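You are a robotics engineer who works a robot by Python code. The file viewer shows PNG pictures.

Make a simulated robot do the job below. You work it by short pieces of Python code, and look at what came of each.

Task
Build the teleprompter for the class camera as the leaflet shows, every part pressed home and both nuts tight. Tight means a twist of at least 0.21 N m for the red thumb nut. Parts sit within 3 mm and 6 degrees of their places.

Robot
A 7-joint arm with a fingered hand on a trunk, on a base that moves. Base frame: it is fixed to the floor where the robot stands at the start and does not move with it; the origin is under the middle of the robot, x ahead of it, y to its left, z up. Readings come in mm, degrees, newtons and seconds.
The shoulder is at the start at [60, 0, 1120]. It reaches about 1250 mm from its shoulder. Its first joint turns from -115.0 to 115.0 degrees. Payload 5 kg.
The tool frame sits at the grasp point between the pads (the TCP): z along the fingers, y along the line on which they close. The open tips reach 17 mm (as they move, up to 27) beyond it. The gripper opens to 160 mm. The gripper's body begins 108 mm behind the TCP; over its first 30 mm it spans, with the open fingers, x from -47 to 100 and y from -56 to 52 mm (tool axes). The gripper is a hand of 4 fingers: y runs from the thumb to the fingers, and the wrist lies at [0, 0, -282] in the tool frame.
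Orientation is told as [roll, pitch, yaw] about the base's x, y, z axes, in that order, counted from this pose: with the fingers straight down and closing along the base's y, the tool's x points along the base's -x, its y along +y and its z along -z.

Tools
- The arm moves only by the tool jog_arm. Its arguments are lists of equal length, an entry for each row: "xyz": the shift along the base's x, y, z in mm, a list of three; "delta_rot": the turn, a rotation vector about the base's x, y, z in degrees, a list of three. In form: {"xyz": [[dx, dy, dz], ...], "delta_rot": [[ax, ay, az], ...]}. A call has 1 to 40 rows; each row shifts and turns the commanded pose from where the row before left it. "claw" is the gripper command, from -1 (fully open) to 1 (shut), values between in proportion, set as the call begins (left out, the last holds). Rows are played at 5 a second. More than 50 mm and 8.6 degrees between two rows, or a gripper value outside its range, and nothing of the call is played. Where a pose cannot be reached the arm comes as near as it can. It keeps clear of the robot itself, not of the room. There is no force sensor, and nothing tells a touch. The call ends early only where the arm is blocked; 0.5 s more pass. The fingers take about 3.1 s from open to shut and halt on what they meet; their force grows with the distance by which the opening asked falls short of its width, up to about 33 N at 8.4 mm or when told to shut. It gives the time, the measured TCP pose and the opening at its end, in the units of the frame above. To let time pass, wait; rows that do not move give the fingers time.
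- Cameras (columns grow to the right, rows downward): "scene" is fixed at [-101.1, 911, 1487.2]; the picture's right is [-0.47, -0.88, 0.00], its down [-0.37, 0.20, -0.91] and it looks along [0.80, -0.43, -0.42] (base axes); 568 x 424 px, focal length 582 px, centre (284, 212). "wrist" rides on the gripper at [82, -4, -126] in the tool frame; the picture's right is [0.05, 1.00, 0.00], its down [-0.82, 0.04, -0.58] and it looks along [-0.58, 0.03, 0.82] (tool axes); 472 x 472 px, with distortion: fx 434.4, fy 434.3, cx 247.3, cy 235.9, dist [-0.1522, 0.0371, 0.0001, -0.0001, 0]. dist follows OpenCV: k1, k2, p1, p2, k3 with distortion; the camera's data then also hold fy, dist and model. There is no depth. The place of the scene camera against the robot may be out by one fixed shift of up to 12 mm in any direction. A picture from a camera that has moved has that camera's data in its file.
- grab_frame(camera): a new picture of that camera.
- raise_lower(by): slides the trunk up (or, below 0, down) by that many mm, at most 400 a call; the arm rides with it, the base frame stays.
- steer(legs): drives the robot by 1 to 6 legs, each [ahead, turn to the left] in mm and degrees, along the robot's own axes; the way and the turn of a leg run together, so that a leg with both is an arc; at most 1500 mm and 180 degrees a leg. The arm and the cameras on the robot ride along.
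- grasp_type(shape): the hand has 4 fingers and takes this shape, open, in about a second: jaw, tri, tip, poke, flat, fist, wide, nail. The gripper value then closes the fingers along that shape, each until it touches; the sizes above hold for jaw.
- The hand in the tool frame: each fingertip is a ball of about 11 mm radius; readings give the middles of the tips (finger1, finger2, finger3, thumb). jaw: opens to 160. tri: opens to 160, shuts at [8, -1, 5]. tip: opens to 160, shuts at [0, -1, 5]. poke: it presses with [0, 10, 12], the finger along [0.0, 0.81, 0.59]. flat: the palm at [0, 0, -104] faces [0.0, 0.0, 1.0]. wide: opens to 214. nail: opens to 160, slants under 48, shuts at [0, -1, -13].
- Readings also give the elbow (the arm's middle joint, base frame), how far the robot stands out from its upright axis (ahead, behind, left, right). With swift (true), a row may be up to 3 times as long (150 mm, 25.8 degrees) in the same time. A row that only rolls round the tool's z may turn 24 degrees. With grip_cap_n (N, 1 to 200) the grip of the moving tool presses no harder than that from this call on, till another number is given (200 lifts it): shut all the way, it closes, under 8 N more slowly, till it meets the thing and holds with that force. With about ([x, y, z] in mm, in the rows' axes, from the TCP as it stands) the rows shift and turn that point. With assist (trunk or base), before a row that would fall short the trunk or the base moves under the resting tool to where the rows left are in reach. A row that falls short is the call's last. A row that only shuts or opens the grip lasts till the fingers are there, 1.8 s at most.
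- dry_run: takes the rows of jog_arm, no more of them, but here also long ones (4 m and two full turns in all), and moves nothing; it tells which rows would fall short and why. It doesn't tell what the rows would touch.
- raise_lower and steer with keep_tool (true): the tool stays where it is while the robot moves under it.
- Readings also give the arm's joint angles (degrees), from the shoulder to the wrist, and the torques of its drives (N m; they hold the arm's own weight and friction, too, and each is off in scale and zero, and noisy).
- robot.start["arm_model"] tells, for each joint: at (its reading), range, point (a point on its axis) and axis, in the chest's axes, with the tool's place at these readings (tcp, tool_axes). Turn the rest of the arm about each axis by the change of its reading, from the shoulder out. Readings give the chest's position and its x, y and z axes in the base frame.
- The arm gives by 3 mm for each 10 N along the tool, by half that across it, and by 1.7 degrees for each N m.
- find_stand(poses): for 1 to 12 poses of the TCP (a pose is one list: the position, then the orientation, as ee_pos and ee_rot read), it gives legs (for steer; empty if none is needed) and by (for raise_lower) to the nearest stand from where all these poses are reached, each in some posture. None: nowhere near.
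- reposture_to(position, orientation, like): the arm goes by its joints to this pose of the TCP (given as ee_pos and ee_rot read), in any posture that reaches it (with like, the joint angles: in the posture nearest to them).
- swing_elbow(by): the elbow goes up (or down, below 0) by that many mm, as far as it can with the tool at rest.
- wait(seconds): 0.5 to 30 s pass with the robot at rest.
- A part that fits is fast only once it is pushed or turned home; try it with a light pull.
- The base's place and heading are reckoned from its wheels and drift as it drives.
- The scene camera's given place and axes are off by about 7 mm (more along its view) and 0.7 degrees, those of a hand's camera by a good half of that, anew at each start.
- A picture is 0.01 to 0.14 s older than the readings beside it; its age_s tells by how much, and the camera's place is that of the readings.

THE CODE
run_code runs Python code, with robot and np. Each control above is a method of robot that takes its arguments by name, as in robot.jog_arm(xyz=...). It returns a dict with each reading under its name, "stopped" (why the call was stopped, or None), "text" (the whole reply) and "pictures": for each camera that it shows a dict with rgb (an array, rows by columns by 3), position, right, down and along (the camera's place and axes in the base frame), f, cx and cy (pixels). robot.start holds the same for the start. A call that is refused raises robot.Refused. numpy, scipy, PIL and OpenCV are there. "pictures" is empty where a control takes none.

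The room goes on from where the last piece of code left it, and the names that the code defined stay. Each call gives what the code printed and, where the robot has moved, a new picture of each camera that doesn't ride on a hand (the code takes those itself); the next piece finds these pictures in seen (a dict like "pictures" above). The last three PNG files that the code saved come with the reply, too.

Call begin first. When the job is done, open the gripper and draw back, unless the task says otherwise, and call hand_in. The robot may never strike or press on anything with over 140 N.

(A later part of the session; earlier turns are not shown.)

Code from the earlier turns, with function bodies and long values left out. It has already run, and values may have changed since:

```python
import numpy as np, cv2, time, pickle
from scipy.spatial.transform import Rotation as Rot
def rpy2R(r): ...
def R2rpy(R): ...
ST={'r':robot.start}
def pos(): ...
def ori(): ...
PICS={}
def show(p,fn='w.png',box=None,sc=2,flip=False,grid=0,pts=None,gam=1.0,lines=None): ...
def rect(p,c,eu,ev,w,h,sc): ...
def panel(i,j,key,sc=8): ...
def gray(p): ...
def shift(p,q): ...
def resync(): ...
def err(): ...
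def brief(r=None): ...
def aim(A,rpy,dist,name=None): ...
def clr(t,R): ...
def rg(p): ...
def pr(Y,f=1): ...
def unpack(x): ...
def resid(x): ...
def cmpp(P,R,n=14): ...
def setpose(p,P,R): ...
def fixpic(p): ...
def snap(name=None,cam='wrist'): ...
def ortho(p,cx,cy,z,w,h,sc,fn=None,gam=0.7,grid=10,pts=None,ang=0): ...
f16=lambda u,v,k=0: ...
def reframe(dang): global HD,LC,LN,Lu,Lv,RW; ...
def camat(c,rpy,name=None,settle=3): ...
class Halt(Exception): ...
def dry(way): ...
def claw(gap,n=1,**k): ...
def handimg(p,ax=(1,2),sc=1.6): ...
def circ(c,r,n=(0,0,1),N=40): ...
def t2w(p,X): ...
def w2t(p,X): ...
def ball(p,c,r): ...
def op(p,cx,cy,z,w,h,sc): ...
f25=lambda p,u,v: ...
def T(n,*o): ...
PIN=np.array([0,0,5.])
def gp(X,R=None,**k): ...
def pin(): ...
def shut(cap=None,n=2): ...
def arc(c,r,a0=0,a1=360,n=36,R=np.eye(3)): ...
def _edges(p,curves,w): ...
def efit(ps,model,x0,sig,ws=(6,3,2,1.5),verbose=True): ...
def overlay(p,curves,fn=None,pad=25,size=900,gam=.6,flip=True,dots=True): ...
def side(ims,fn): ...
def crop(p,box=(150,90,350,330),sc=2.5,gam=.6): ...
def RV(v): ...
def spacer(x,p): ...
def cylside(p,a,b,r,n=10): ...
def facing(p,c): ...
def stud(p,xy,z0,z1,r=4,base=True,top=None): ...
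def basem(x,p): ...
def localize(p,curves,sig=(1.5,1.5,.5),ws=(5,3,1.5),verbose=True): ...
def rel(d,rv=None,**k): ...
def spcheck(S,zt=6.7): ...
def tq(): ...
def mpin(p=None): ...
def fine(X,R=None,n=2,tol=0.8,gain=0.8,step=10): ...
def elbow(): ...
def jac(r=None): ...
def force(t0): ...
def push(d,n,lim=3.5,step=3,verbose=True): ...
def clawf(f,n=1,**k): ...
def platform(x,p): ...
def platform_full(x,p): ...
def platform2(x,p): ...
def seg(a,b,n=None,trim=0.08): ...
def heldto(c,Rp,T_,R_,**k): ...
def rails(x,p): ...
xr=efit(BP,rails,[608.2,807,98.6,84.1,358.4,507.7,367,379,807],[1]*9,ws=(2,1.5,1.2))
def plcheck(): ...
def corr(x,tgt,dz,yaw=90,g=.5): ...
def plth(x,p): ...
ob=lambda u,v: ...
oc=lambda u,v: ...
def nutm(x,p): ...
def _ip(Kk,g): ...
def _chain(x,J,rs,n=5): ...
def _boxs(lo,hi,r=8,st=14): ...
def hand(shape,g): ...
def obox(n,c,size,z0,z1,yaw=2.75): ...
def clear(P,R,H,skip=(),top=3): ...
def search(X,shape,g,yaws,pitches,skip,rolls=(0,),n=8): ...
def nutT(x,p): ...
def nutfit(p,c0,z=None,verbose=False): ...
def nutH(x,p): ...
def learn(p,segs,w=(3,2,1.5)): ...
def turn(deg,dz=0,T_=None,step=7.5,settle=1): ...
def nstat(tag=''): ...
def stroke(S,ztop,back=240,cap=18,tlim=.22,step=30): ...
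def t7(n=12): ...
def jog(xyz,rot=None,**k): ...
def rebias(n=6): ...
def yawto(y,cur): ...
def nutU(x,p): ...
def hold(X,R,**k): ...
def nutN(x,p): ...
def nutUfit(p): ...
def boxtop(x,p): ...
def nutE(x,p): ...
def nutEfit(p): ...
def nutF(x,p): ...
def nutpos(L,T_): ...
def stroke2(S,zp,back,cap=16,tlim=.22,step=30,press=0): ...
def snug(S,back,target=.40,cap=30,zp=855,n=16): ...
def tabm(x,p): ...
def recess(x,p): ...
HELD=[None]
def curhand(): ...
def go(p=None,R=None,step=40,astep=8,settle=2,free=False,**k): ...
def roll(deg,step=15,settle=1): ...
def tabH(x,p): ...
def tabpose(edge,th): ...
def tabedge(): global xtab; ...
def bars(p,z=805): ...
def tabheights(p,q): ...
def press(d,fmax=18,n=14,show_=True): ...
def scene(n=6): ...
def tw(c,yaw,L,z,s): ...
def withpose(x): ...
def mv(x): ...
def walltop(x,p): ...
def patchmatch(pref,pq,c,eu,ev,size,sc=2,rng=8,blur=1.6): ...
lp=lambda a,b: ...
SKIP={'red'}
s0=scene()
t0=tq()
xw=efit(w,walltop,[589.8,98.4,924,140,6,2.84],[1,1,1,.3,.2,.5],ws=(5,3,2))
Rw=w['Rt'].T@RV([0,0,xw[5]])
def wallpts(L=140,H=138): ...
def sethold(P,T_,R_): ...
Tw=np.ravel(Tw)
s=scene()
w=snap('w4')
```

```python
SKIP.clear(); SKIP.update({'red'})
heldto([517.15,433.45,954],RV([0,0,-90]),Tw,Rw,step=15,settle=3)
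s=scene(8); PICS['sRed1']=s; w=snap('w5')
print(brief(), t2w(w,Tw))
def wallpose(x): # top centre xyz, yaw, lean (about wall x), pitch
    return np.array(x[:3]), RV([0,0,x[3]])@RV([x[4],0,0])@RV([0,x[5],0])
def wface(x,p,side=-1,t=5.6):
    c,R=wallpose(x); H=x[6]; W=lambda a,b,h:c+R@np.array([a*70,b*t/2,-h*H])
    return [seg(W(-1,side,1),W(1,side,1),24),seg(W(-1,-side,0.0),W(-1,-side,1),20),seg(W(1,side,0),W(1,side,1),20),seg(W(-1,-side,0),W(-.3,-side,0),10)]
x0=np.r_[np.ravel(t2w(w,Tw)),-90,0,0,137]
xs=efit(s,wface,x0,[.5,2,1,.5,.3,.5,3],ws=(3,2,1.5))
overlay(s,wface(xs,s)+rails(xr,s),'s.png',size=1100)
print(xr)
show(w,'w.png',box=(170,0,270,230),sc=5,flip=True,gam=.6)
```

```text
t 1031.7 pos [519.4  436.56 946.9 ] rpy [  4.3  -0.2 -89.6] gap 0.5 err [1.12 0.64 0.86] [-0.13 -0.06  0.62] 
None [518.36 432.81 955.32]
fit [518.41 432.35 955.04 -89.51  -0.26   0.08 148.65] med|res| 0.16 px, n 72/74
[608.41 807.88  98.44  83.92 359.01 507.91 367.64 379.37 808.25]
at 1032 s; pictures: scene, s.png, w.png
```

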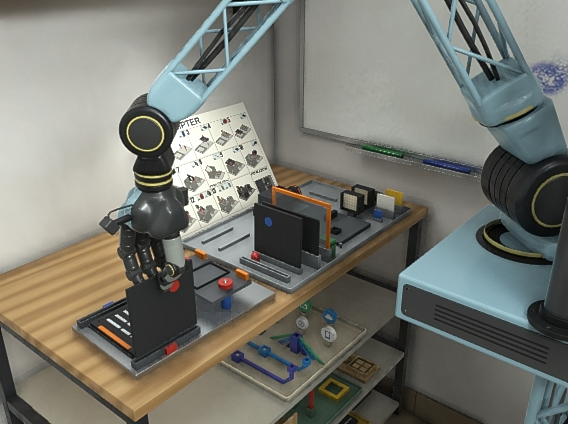

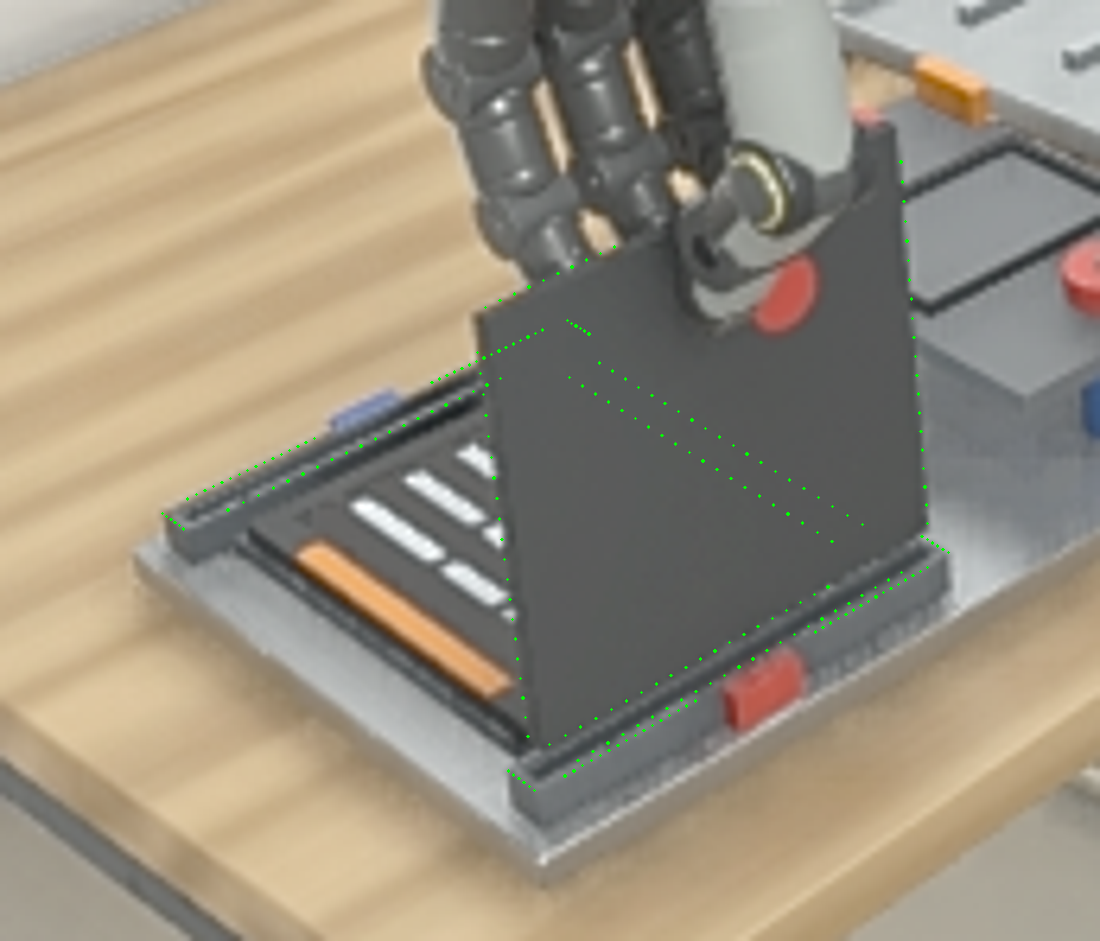

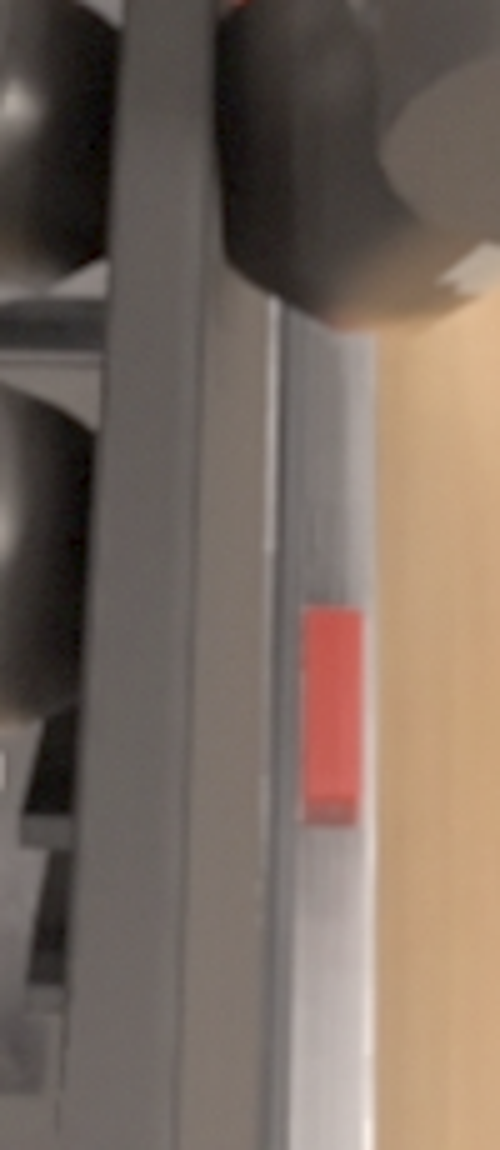

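```python
def prof(p,c,eu,ev,w,h,sc=10):
    im=rect(p,c,np.array(eu,float),np.array(ev,float),w,h,sc).astype(float).mean(2); return (np.arange(im.shape[1])-w*sc/2)/sc, im.mean(0)
import matplotlib
```

```text
Traceback (most recent call last):
  File "code126", line 4, in <module>
    import matplotlib
ModuleNotFoundError: No module named 'matplotlib'
at 1032 s; pictures: none, as the robot has not moved
```

```python
w=PICS['w5']; print(w['position'])
ortho(w,515,440,807.9,150,40,7,'w.png',gam=.6,grid=5)
ims=[]
for k in ['tb4','B0','B1','B2','B3','B4','B5','B6']:
    print(k,PICS[k]['position'])
x1=xs.copy(); x1[6]=138; overlay(s,wface(x1,s),'s.png',size=1100)
```

```text
[ 508.68  513.   1070.01]
tb4 [ 713.05  441.92 1060.25]
B0 [ 601.12  260.   1090.71]
B1 [ 600.47  370.83 1059.56]
B2 [ 689.91  440.03 1039.55]
B3 [ 601.36  439.25 1050.01]
B4 [ 510.43  440.01 1040.47]
B5 [ 600.25  518.29 1048.57]
B6 [ 440.51  398.5  1010.02]
at 1032 s; pictures: w.png, s.png
```

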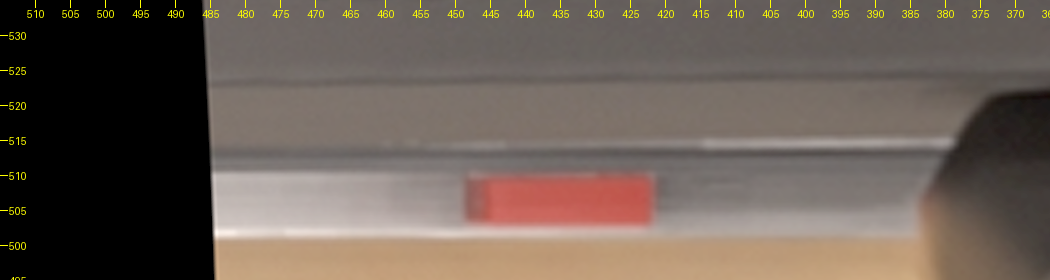

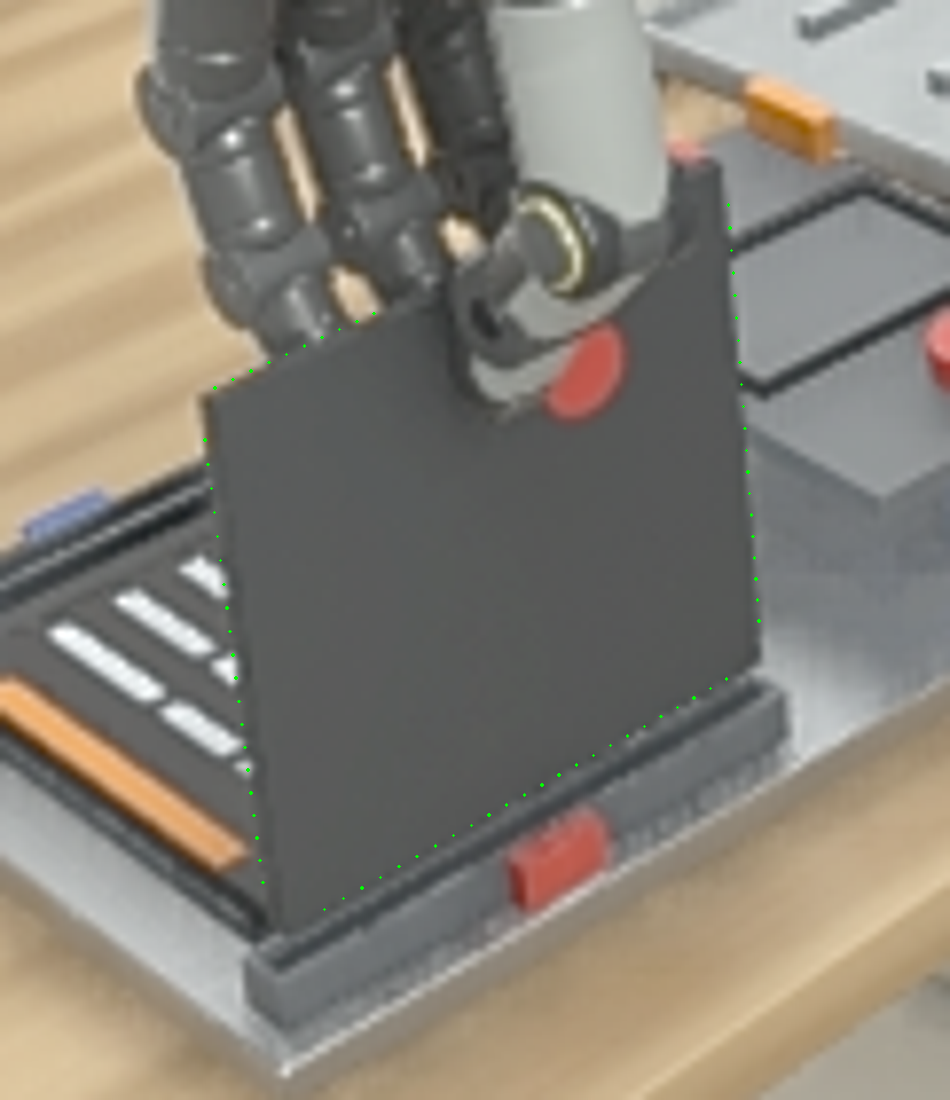

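```python
def hpose(T_,R_):
    R=ori(); R=R if np.shape(R)==(3,3) else rpy2R(R)
    return pos()+R@T_, Rot.from_matrix(R@R_).as_euler('xyz',degrees=True) if 'Rot' in globals() else R@R_
from scipy.spatial.transform import Rotation as Rot
print(ori())
heldto([516.7,433.6,949],RV([0,0,-90.5]),Tw,Rw,step=3,settle=2,free=True)
print(hpose(Tw,Rw))
w=snap('w6'); ortho(w,515,440,807.9,150,40,7,'w.png',gam=.6,grid=5)
s=scene(8); x0=np.r_[np.ravel(t2w(w,Tw)),-90,0,0,138]; xs=efit(s,wface,x0,[.5,2,1,.5,.3,.5,.3],ws=(2,1.5)); overlay(s,wface(xs,s),'s.png',size=1000)
```

```text
[[-0.01  1.    0.08]
 [ 1.    0.01 -0.  ]
 [-0.    0.07 -1.  ]]
(array([516.02, 434.07, 949.17]), array([  0.06,  -0.23, -89.98]))
fit [516.07 433.98 950.23 -89.13  -2.17   1.03 138.13] med|res| 0.12 px, n 71/74
at 1033 s; pictures: scene, w.png, s.png
```

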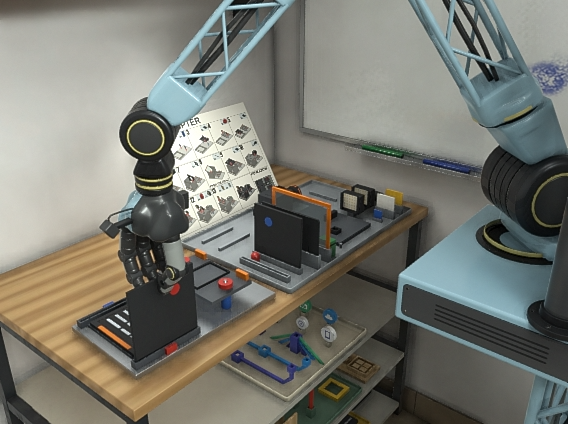

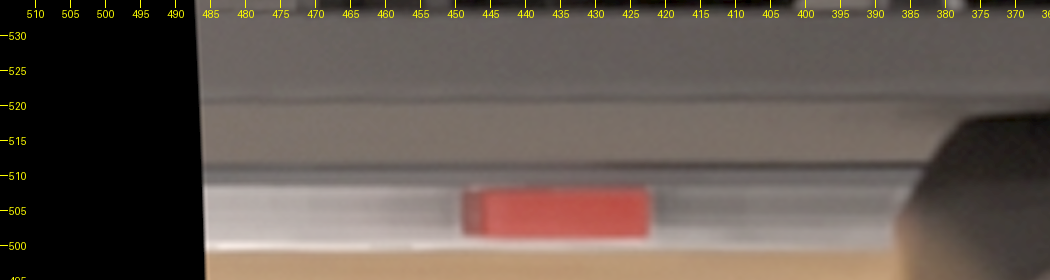

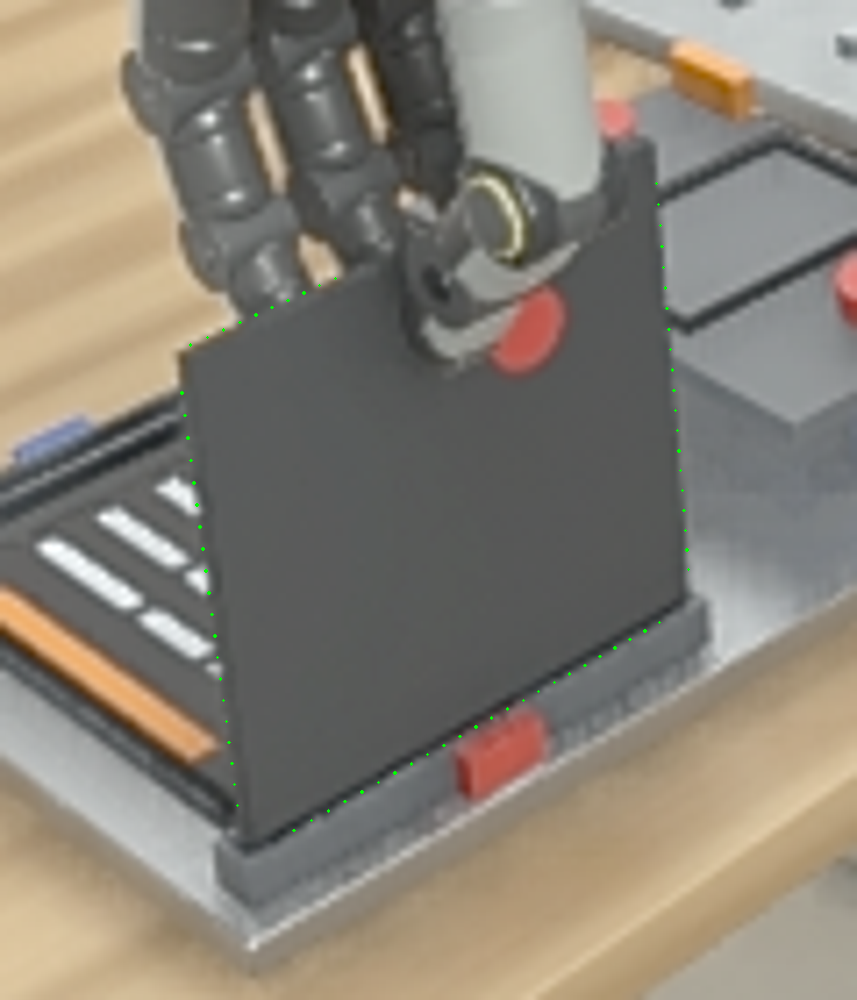

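```python
press([0,0,-1.5],fmax=8,n=8)
print(hpose(Tw,Rw))
s=scene(8); show(s,'s.png',box=(110,250,230,380),sc=8,gam=.7)
```

```text
[(934.9, 1.6), (932.8, 1.3), (932.5, 0.8), (931.1, 2.0), (928.9, 1.5), (927.5, 2.3), (926.6, 1.0), (923.6, 0.8)]
(array([516.29, 435.45, 936.07]), array([  0.06,  -0.23, -89.98]))
at 1037 s; pictures: scene, s.png
```

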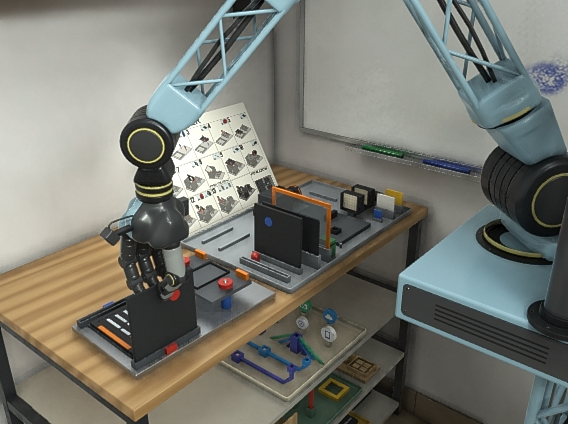

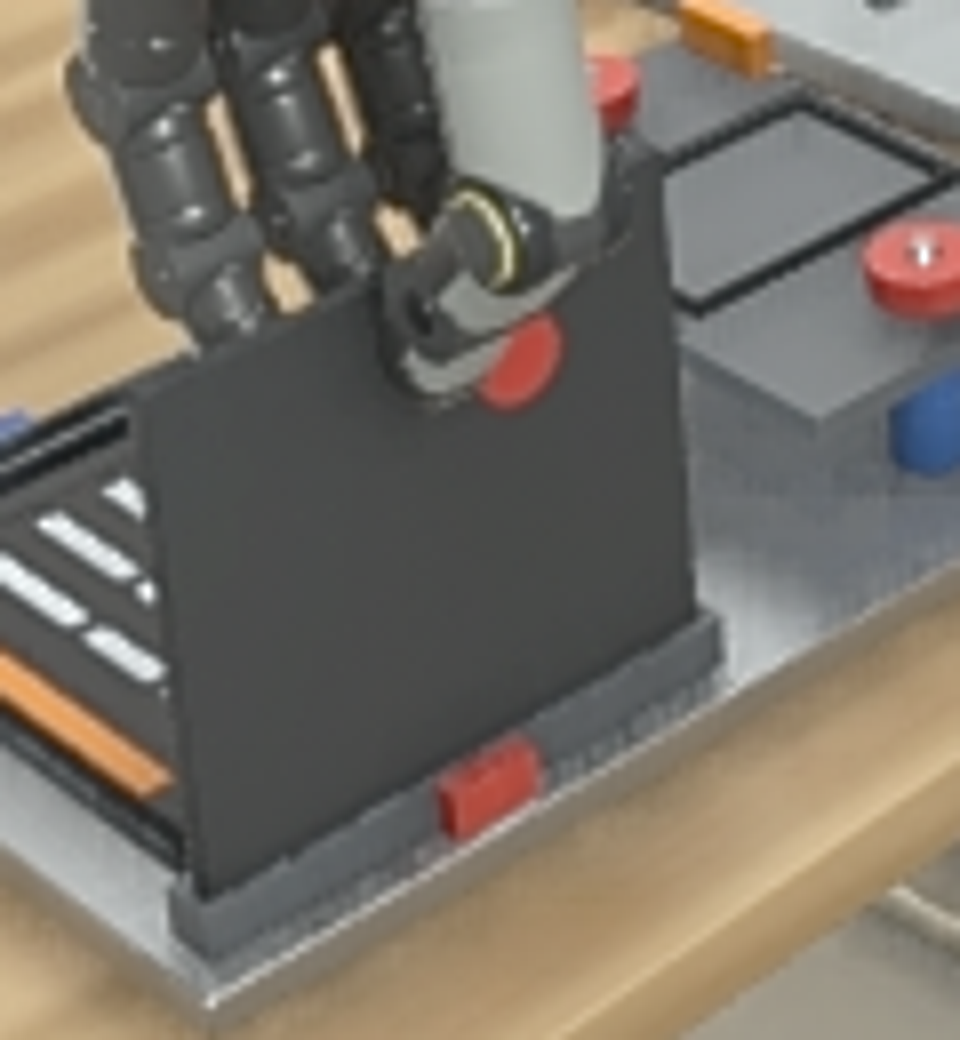

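```python
rel([0.5,-0.5,0],free=True,settle=1)
press([0,0,-1.2],fmax=20,n=14)
print(hpose(Tw,Rw)); 
w=snap('w7'); side([crop(PICS['w6'],(160,20,320,400),2.5), crop(w,(160,20,320,400),2.5)],'w.png')
```

```text
[(923.5, 0.1), (922.0, -1.8), (921.5, 0.4), (921.9, 5.2), (921.8, 6.8), (921.7, 9.7), (921.5, 14.3), (921.5, 18.6), (920.9, 20.6)]
(array([515.5 , 434.43, 933.85]), array([  0.16,  -0.03, -90.08]))
at 1043 s; pictures: scene, w.png
```

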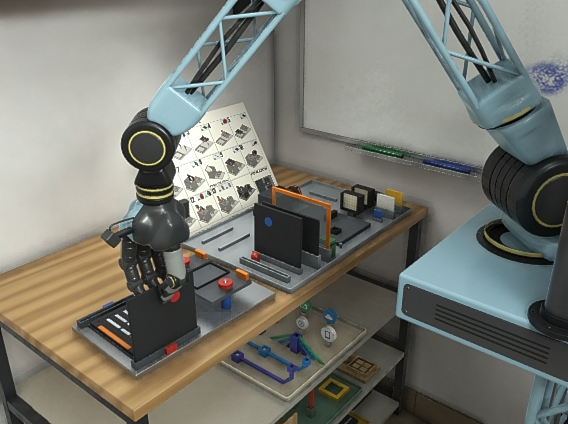

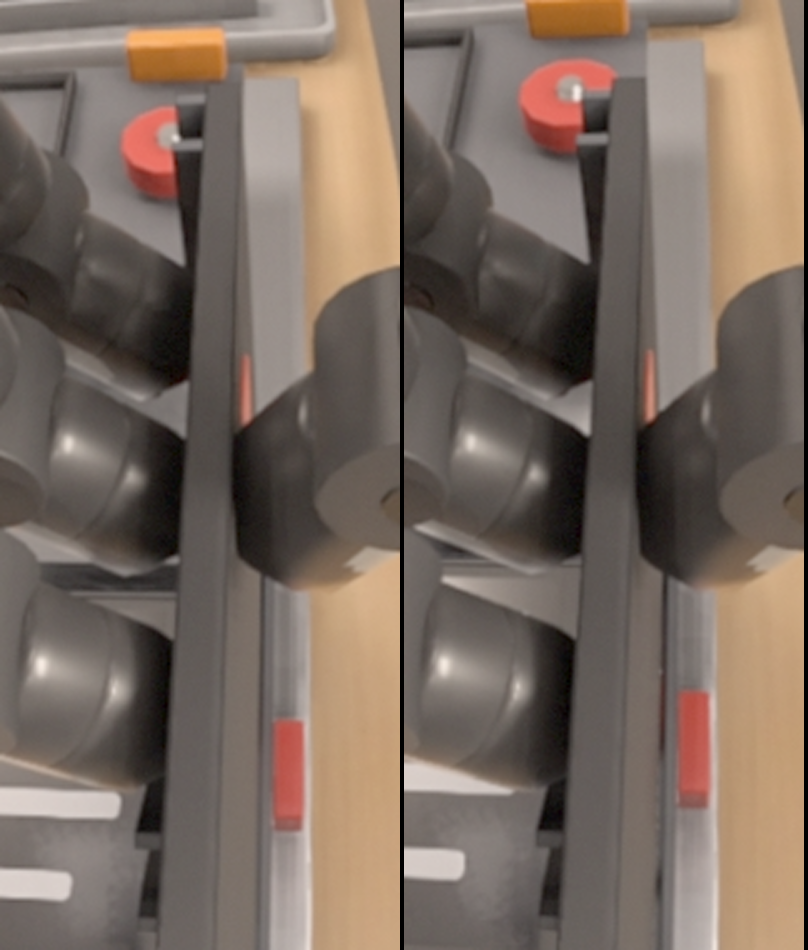

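```python
rel([0,0,6.5],step=3,free=True); print(mpin(),err())
press([0,0,1.0],fmax=5,n=6)
print(hpose(Tw,Rw)); 
```

```text
[518.47 435.88 921.36] (array([0.15, 0.57, 1.96]), array([-0.23, -0.15,  0.42]))
[(921.4, 2.6), (921.6, 5.3)]
(array([517.48, 433.66, 934.97]), array([ -0.04,  -0.23, -89.88]))
at 1045 s; pictures: scene
```

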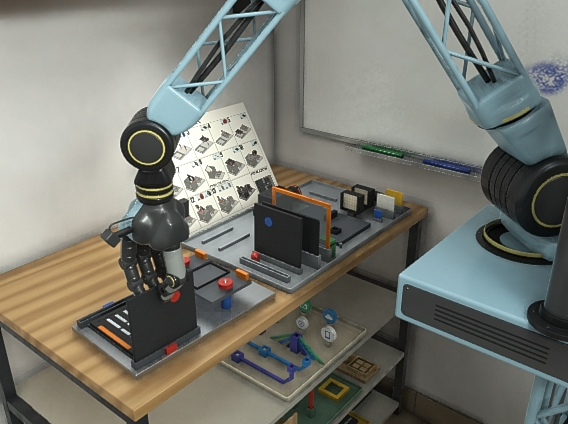

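```python
print(err())
press([0,0,1.0],fmax=5,n=4)
print(hpose(Tw,Rw),err()); 
```

```text
(array([0.25, 0.54, 0.26]), array([-0.23,  0.04,  0.62]))
[(921.8, 2.3), (921.6, 6.6)]
(array([516.85, 433.45, 934.67]), array([  0.06,  -0.23, -90.08])) (array([-0.36,  0.33, -2.04]), array([-0.23, -0.05,  0.42]))
at 1046 s; pictures: scene
```

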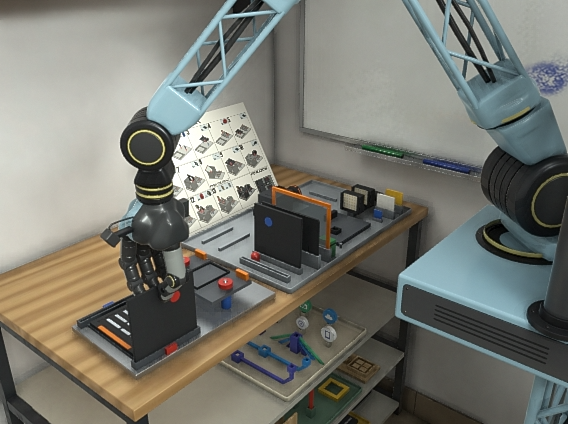

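```python
rel([0,0,-2],free=True,settle=1); press([0,0,-1.5],fmax=12,n=6); rel([0,0,4.5],free=True,settle=1); print(err())
claw(24,3); HELD[0]=None
rel([0,0,45],free=True)
obox('red',(517.15+3,433.45),(12,140),795,934.5,yaw=0); SKIP.clear()
obox('redH',(590,98.2),(148,12),785,800)
w=snap('w8'); 
xw=efit(w,walltop,[517.15,433.45,934.3,140,5.5,-90],[1,1,1,.3,.2,.5],ws=(5,3,2))
Rg=rpy2R([4,0,2.8])
gp([570,200,1000],[4,0,-40],settle=0)
gp([590.5,52,960],Rg)
w=snap('w9'); xw=efit(w,walltop,[592.5,51.9,924.2,140,5.5,2.8],[1,1,.3,.3,.2,.5],ws=(5,3,2)); show(w,'w.png',sc=2,flip=True,gam=.7,pts=None)
overlay(w,walltop(xw,w),'w2.png'); print(brief())
```

```text
[(921.3, 4.6), (921.2, 8.2), (921.4, 12.0)]
(array([-0.61,  0.52,  0.46]), array([-0.23, -0.15,  0.42]))
fit [516.33 433.43 934.38 140.     5.77 -90.05] med|res| 0.24 px, n 50/58
fit [596.36  53.96 924.22 140.01   3.71   2.68] med|res| 0.11 px, n 39/58
t 1055.2 pos [590.66  53.65 964.9 ] rpy [ 4.1 -0.4  3.2] gap 23.4 err [ 0.14  2.   -0.09] [ 0.12 -0.39  0.4 ] 
None
at 1055 s; pictures: scene, w.png, w2.png
```

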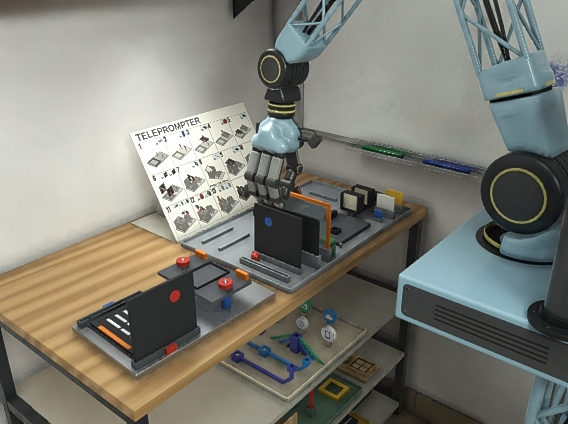

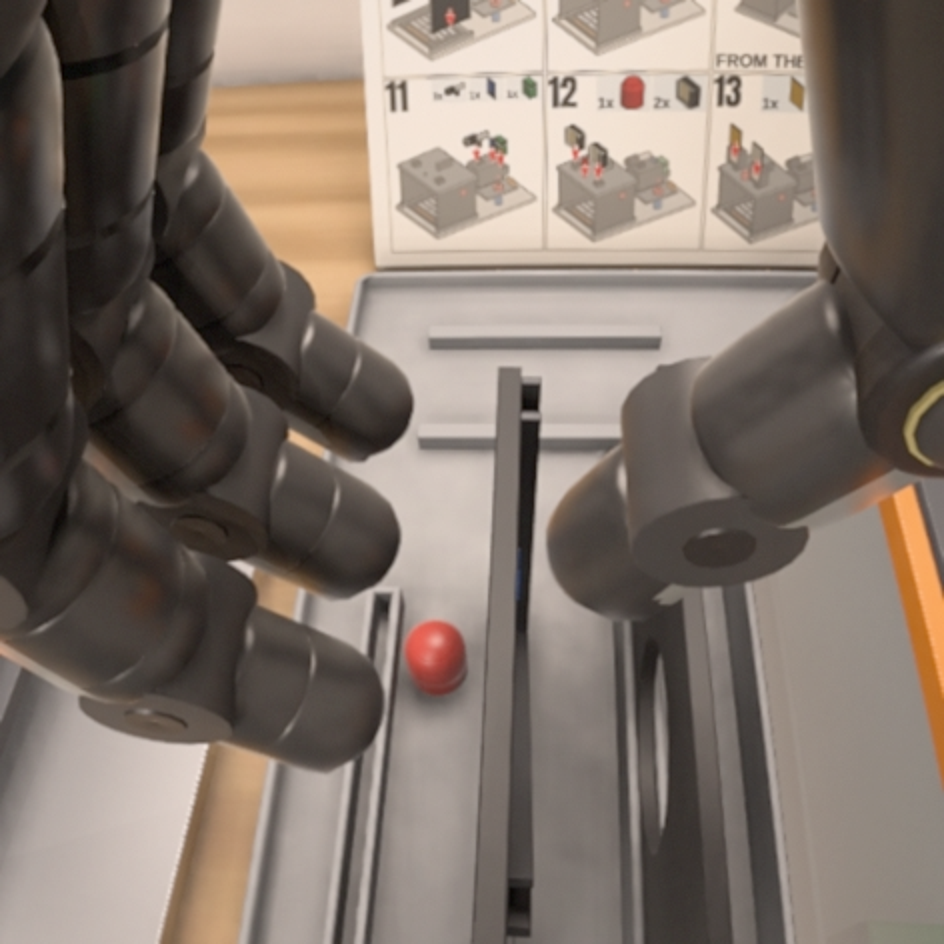

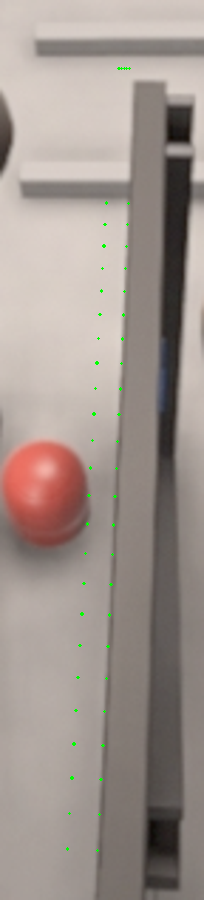

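```python
xw=efit(w,walltop,[592.5,49.5,924.2,140,5.6,2.8],[1,1,.3,.3,.1,.5],ws=(3,2)); overlay(w,walltop(xw,w),'w2.png')
gp([590.5,50.5,945],Rg); print(brief())
w=snap('w9b'); xw=efit(w,walltop,[592.5,49.5,924.2,140,5.6,2.8],[1,1,.3,.3,.1,.5],ws=(3,2)); overlay(w,walltop(xw,w),'w.png')
print(clear(np.array([590.5,50,912.5])-Rg@PIN,Rg,hand('jaw',20),{'blue'},4))
```

```text
fit [593.42  49.09 924.26 140.02   5.7    2.65] med|res| 0.10 px, n 53/58
t 1055.9 pos [590.76  50.65 949.8 ] rpy [ 4.2 -0.3  3.1] gap 23.4 err [ 0.25  0.49 -0.19] [ 0.22 -0.29  0.3 ] 
None
fit [593.66  48.49 924.26 140.02   5.65   2.76] med|res| 0.08 px, n 53/58
[(np.float64(1.6), 'back', 'thumb'), (np.float64(21.7), 'glass', 'thumb'), (np.float64(90.7), 'tally', 'f3'), (np.float64(97.5), 'glassH', 'thumb')]
at 1056 s; pictures: scene, w2.png, w.png
```

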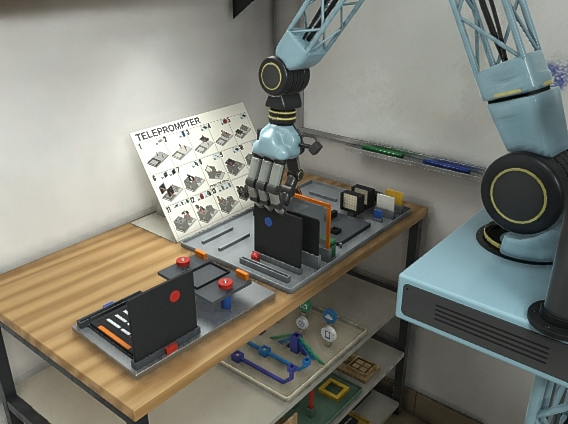

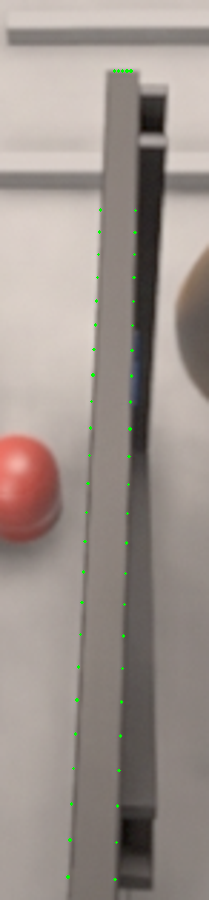

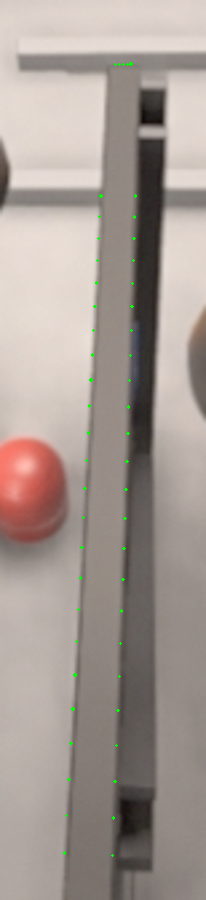

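```python
SKIP.clear(); SKIP.add('blue')
claw(17,2)
Rg=rpy2R([4,0.2,2.5])
G=np.array([591.5,50.0,913])
gp(G+[0,0,18],Rg); t0=tq(); print(mpin())
for dz in (11,5,0):
    gp(G+[0,0,dz],step=4); print(pin(),mpin(),force(t0)[:3].round(1))
w=snap('w1'); show(w,'w.png',sc=2,flip=True,gam=.7)
xw=efit(w,walltop,[593.5,48.8,924.2,140,5.6,2.8],[1,1,.3,.3,.1,.5],ws=(3,2)); print(w2t(w,xw[:3]))
```

```text
[591.5   50.82 930.59]
[591.5  50.  924. ] [591.6   50.74 923.93] [-0.5  0.  -0.8]
[591.5  50.  918. ] [592.4   50.87 918.78] [ 0.1  0.2 -1.4]
[591.5  50.  913. ] [591.88  50.02 913.09] [ 0.6  0.7 -1.9]
fit [593.62  48.03 924.23 140.     5.66   2.72] med|res| 0.12 px, n 53/58
[-1.63 -1.33 -6.25]
at 1060 s; pictures: scene, w.png
```

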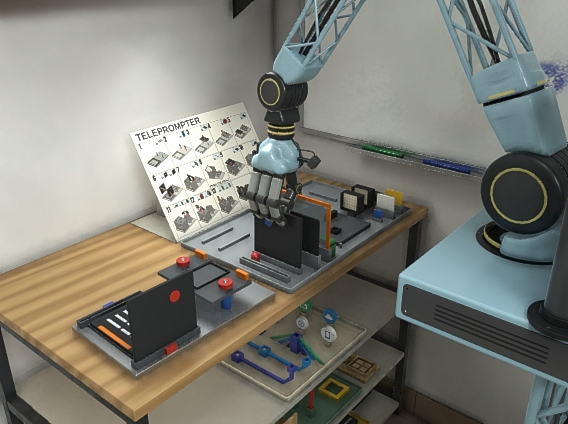

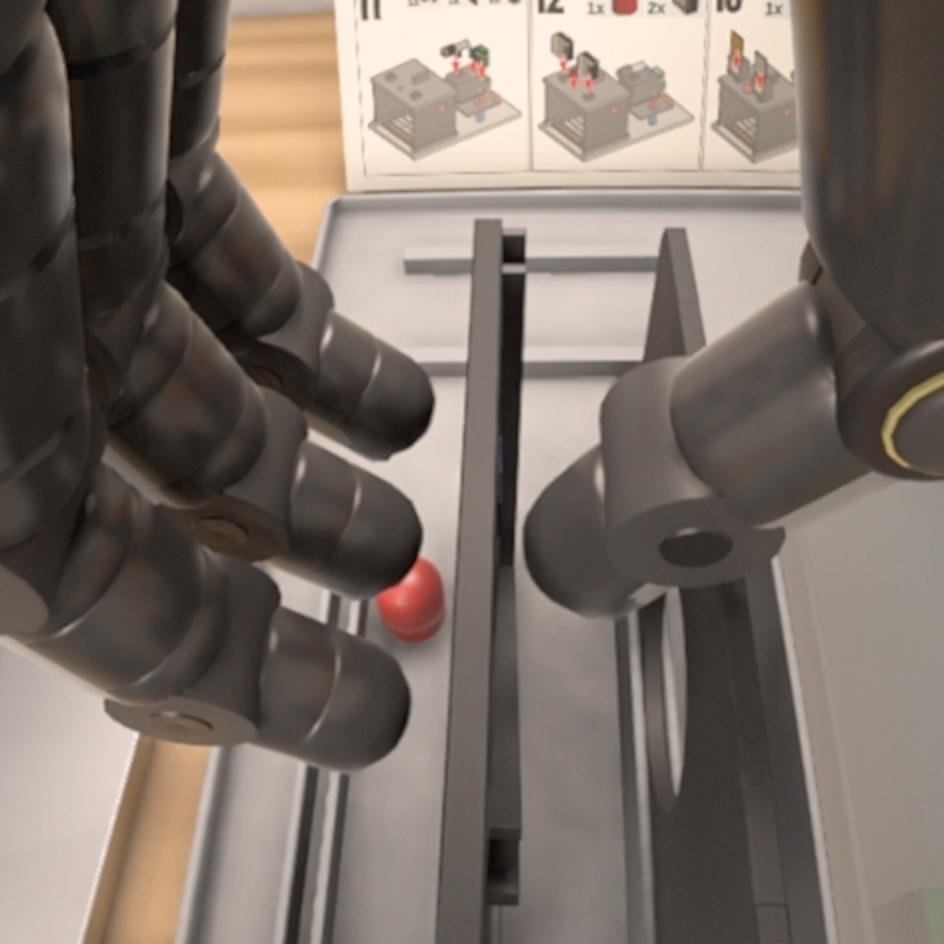

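```python
rel([0,-0.8,0],settle=1); t0=tq()
shut(25,3); print(brief(), force(t0)[:3].round(1))
w2=snap('w2'); xw=efit(w2,walltop,[593.5,48.3,924.2,140,5.6,2.75],[1,1,.3,.3,.1,.5],ws=(3,2))
Rw=w2['Rt'].T@RV([0,0,xw[5]]); Tw=np.ravel(w2t(w2,xw[:3])); print(Tw)
t0=tq()
for i in range(4):
    rel([0,0,6],step=6,settle=1); print(mpin(),force(t0)[:3].round(1))
rel([0,0,20],step=10)
w=snap('w3'); side([crop(w2,(160,20,320,400),2.5), crop(w,(160,20,320,400),2.5)],'w.png')
```

```text
t 1063.1 pos [592.73  49.32 917.7 ] rpy [4.  0.1 2.6] gap 1.4 err [ 1.2   0.46 -0.29] [ 0.  -0.1  0.1] 
None [-0.5  0.  -0.8]
fit [593.23  48.83 924.16 139.99   5.54   2.68] med|res| 0.15 px, n 53/58
[-0.77 -0.41 -6.72]
[591.38  49.76 919.05] [ 0.9 -0.2  0.8]
[591.33  49.79 924.62] [0.1 0.5 1.3]
[591.47  49.71 930.75] [0.  0.  0.9]
[591.18  49.6  936.2 ] [-0.1 -0.4 -0.1]
at 1067 s; pictures: scene, w.png
```

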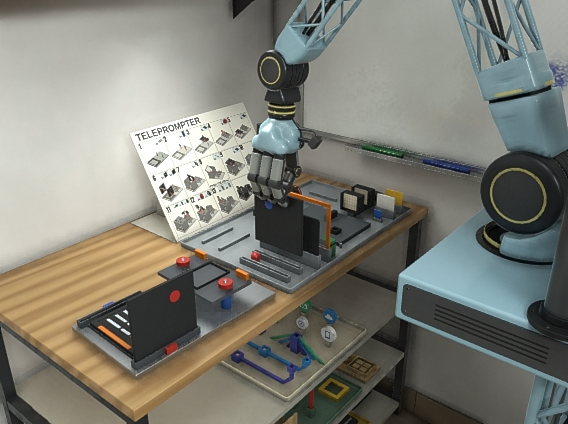

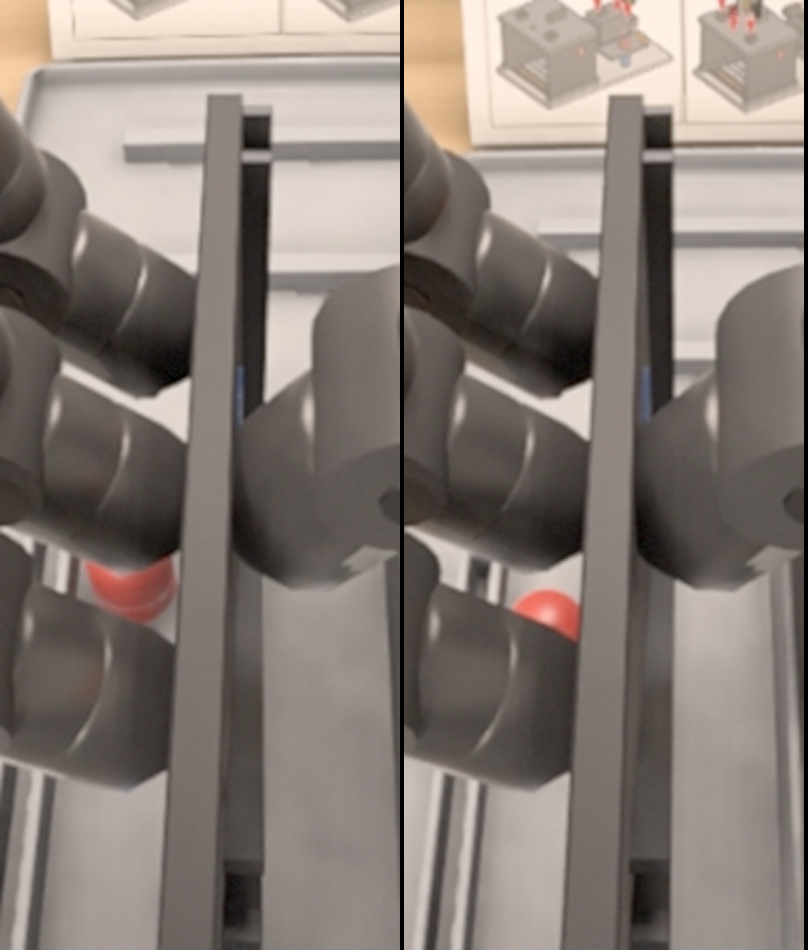

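```python
sethold(wallpts(),Tw,Rw); obox('blueH',(593,50),(148,12),785,800)
rel([0,0,50])
heldto([680,250,1015],RV([0,0,-60]),Tw,Rw,settle=0)
heldto([699.6,433.45,1000],RV([0,0,-90.3]),Tw,Rw,settle=0)
heldto([699.6,433.45,953],RV([0,0,-90.3]),Tw,Rw,step=15,settle=3)
print(hpose(Tw,Rw))
s=scene(8); w=snap('w5')
show(w,'w.png',sc=2,flip=True,gam=.6)
ortho(w,695,440,807.9,150,50,7,'w2.png',gam=.6,grid=5)
x0=np.r_[np.ravel(t2w(w,Tw)),-90,0,0,138.5]
overlay(s,wface(x0,s)+rails(xr,s),'s.png',size=1000)
```

```text
(array([699.88, 434.1 , 951.88]), array([ -0.26,  -0.39, -89.9 ]))
at 1073 s; pictures: scene, w.png, w2.png, s.png
```

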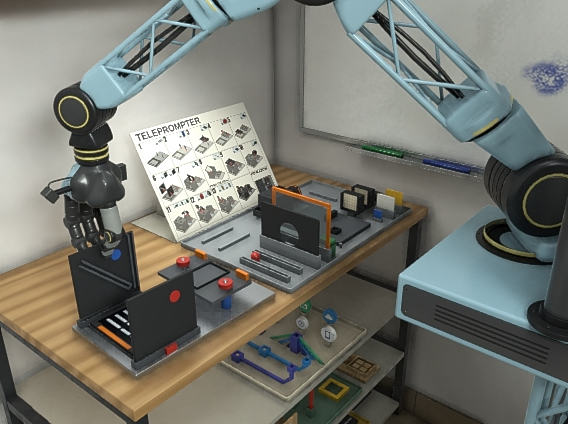

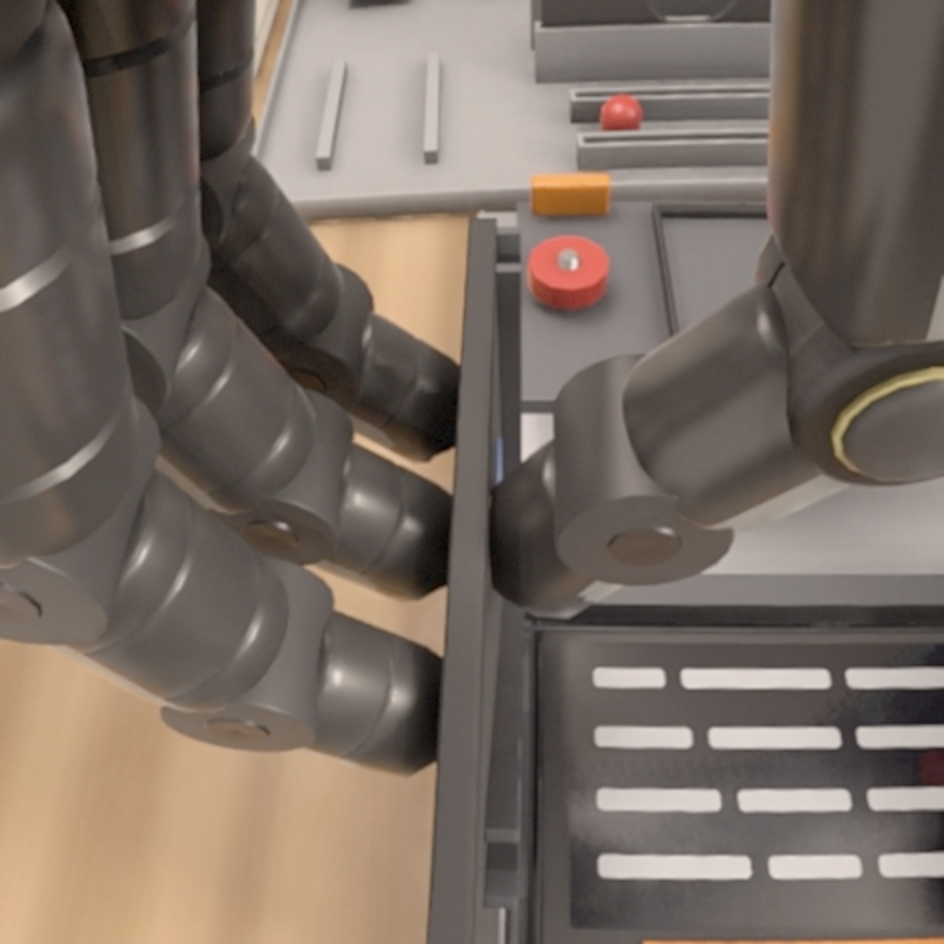

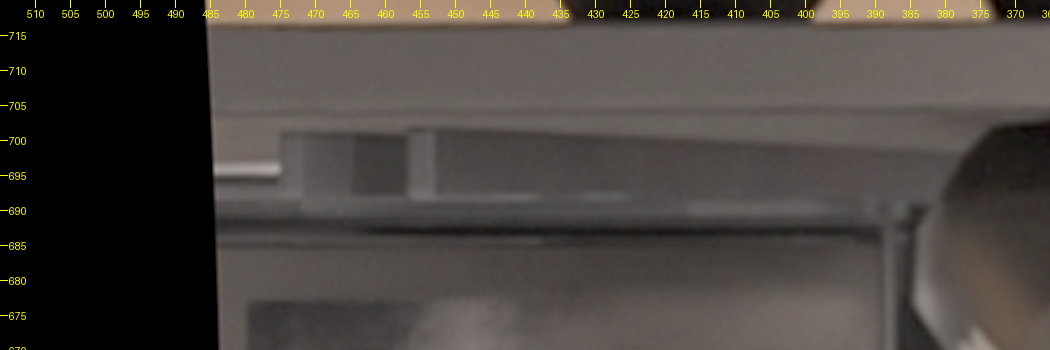

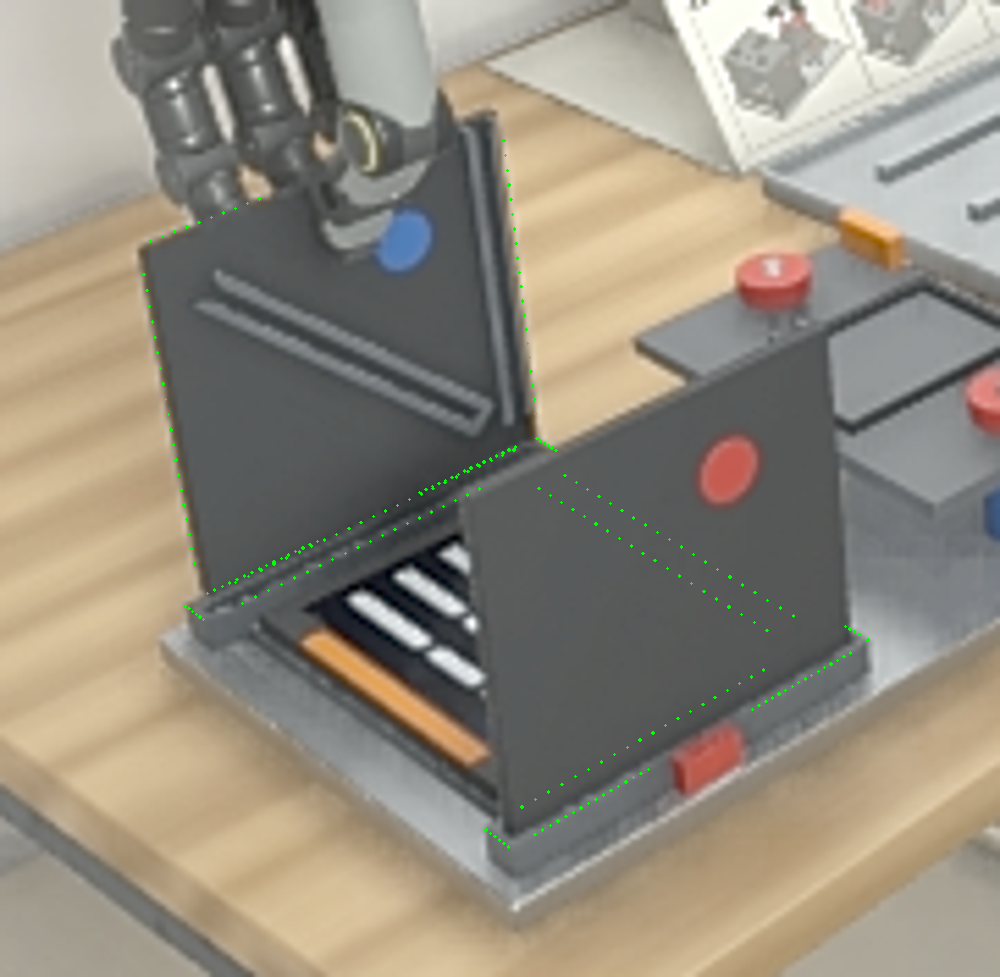

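```python
rel([-1.0,-0.3,-3],free=True,step=3)
print(hpose(Tw,Rw))
w=snap('w6'); ortho(w,695,460,807.9,70,30,14,'w2.png',gam=.6,grid=5)
s=scene(8); x0=np.r_[np.ravel(t2w(w,Tw)),-90,0,0,138.5]
def wends(x,p): c=wface(x,p); return c[1:]
xs=efit(s,wends,x0,[.5,2,1,.2,.2,.4,.1],ws=(2,1.5)); overlay(s,wface(xs,s),'s.png',size=900)
```

```text
(array([699.35, 434.39, 948.48]), array([ -0.26,  -0.39, -89.9 ]))
fit [700.04 433.57 950.3  -89.12  -0.02  -0.35 138.5 ] med|res| 0.09 px, n 50/50
at 1073 s; pictures: scene, w2.png, s.png
```

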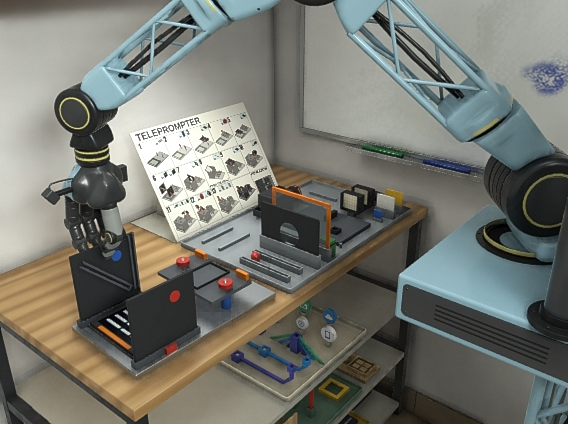

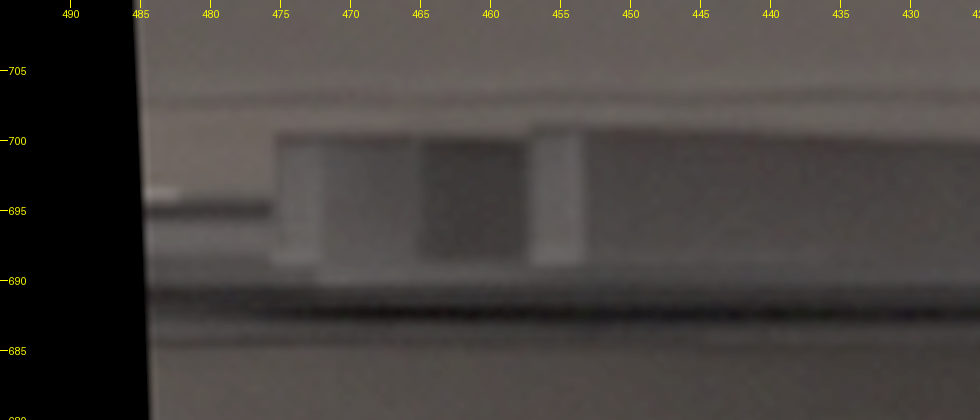

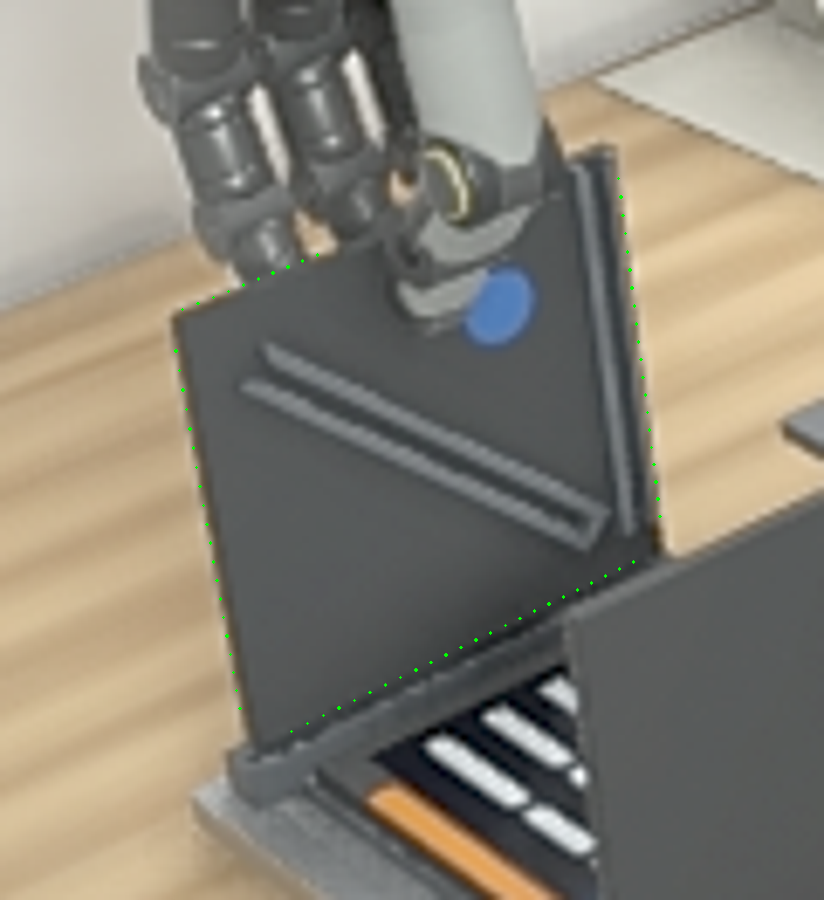

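```python
press([0,0,-1.5],fmax=8,n=11)
print(hpose(Tw,Rw))
s=scene(8); show(s,'s.png',box=(60,220,180,350),sc=8,gam=.7)
```

```text
[(936.5, -0.2), (934.8, 0.1), (933.7, -0.2), (931.6, 0.2), (930.3, -0.5), (928.6, -1.3), (927.9, 0.5), (925.4, -0.4), (924.2, -0.1), (923.5, -0.2), (923.1, 1.8)]
(array([699.26, 433.24, 934.78]), array([ -0.26,  -0.29, -89.9 ]))
at 1080 s; pictures: scene, s.png
```

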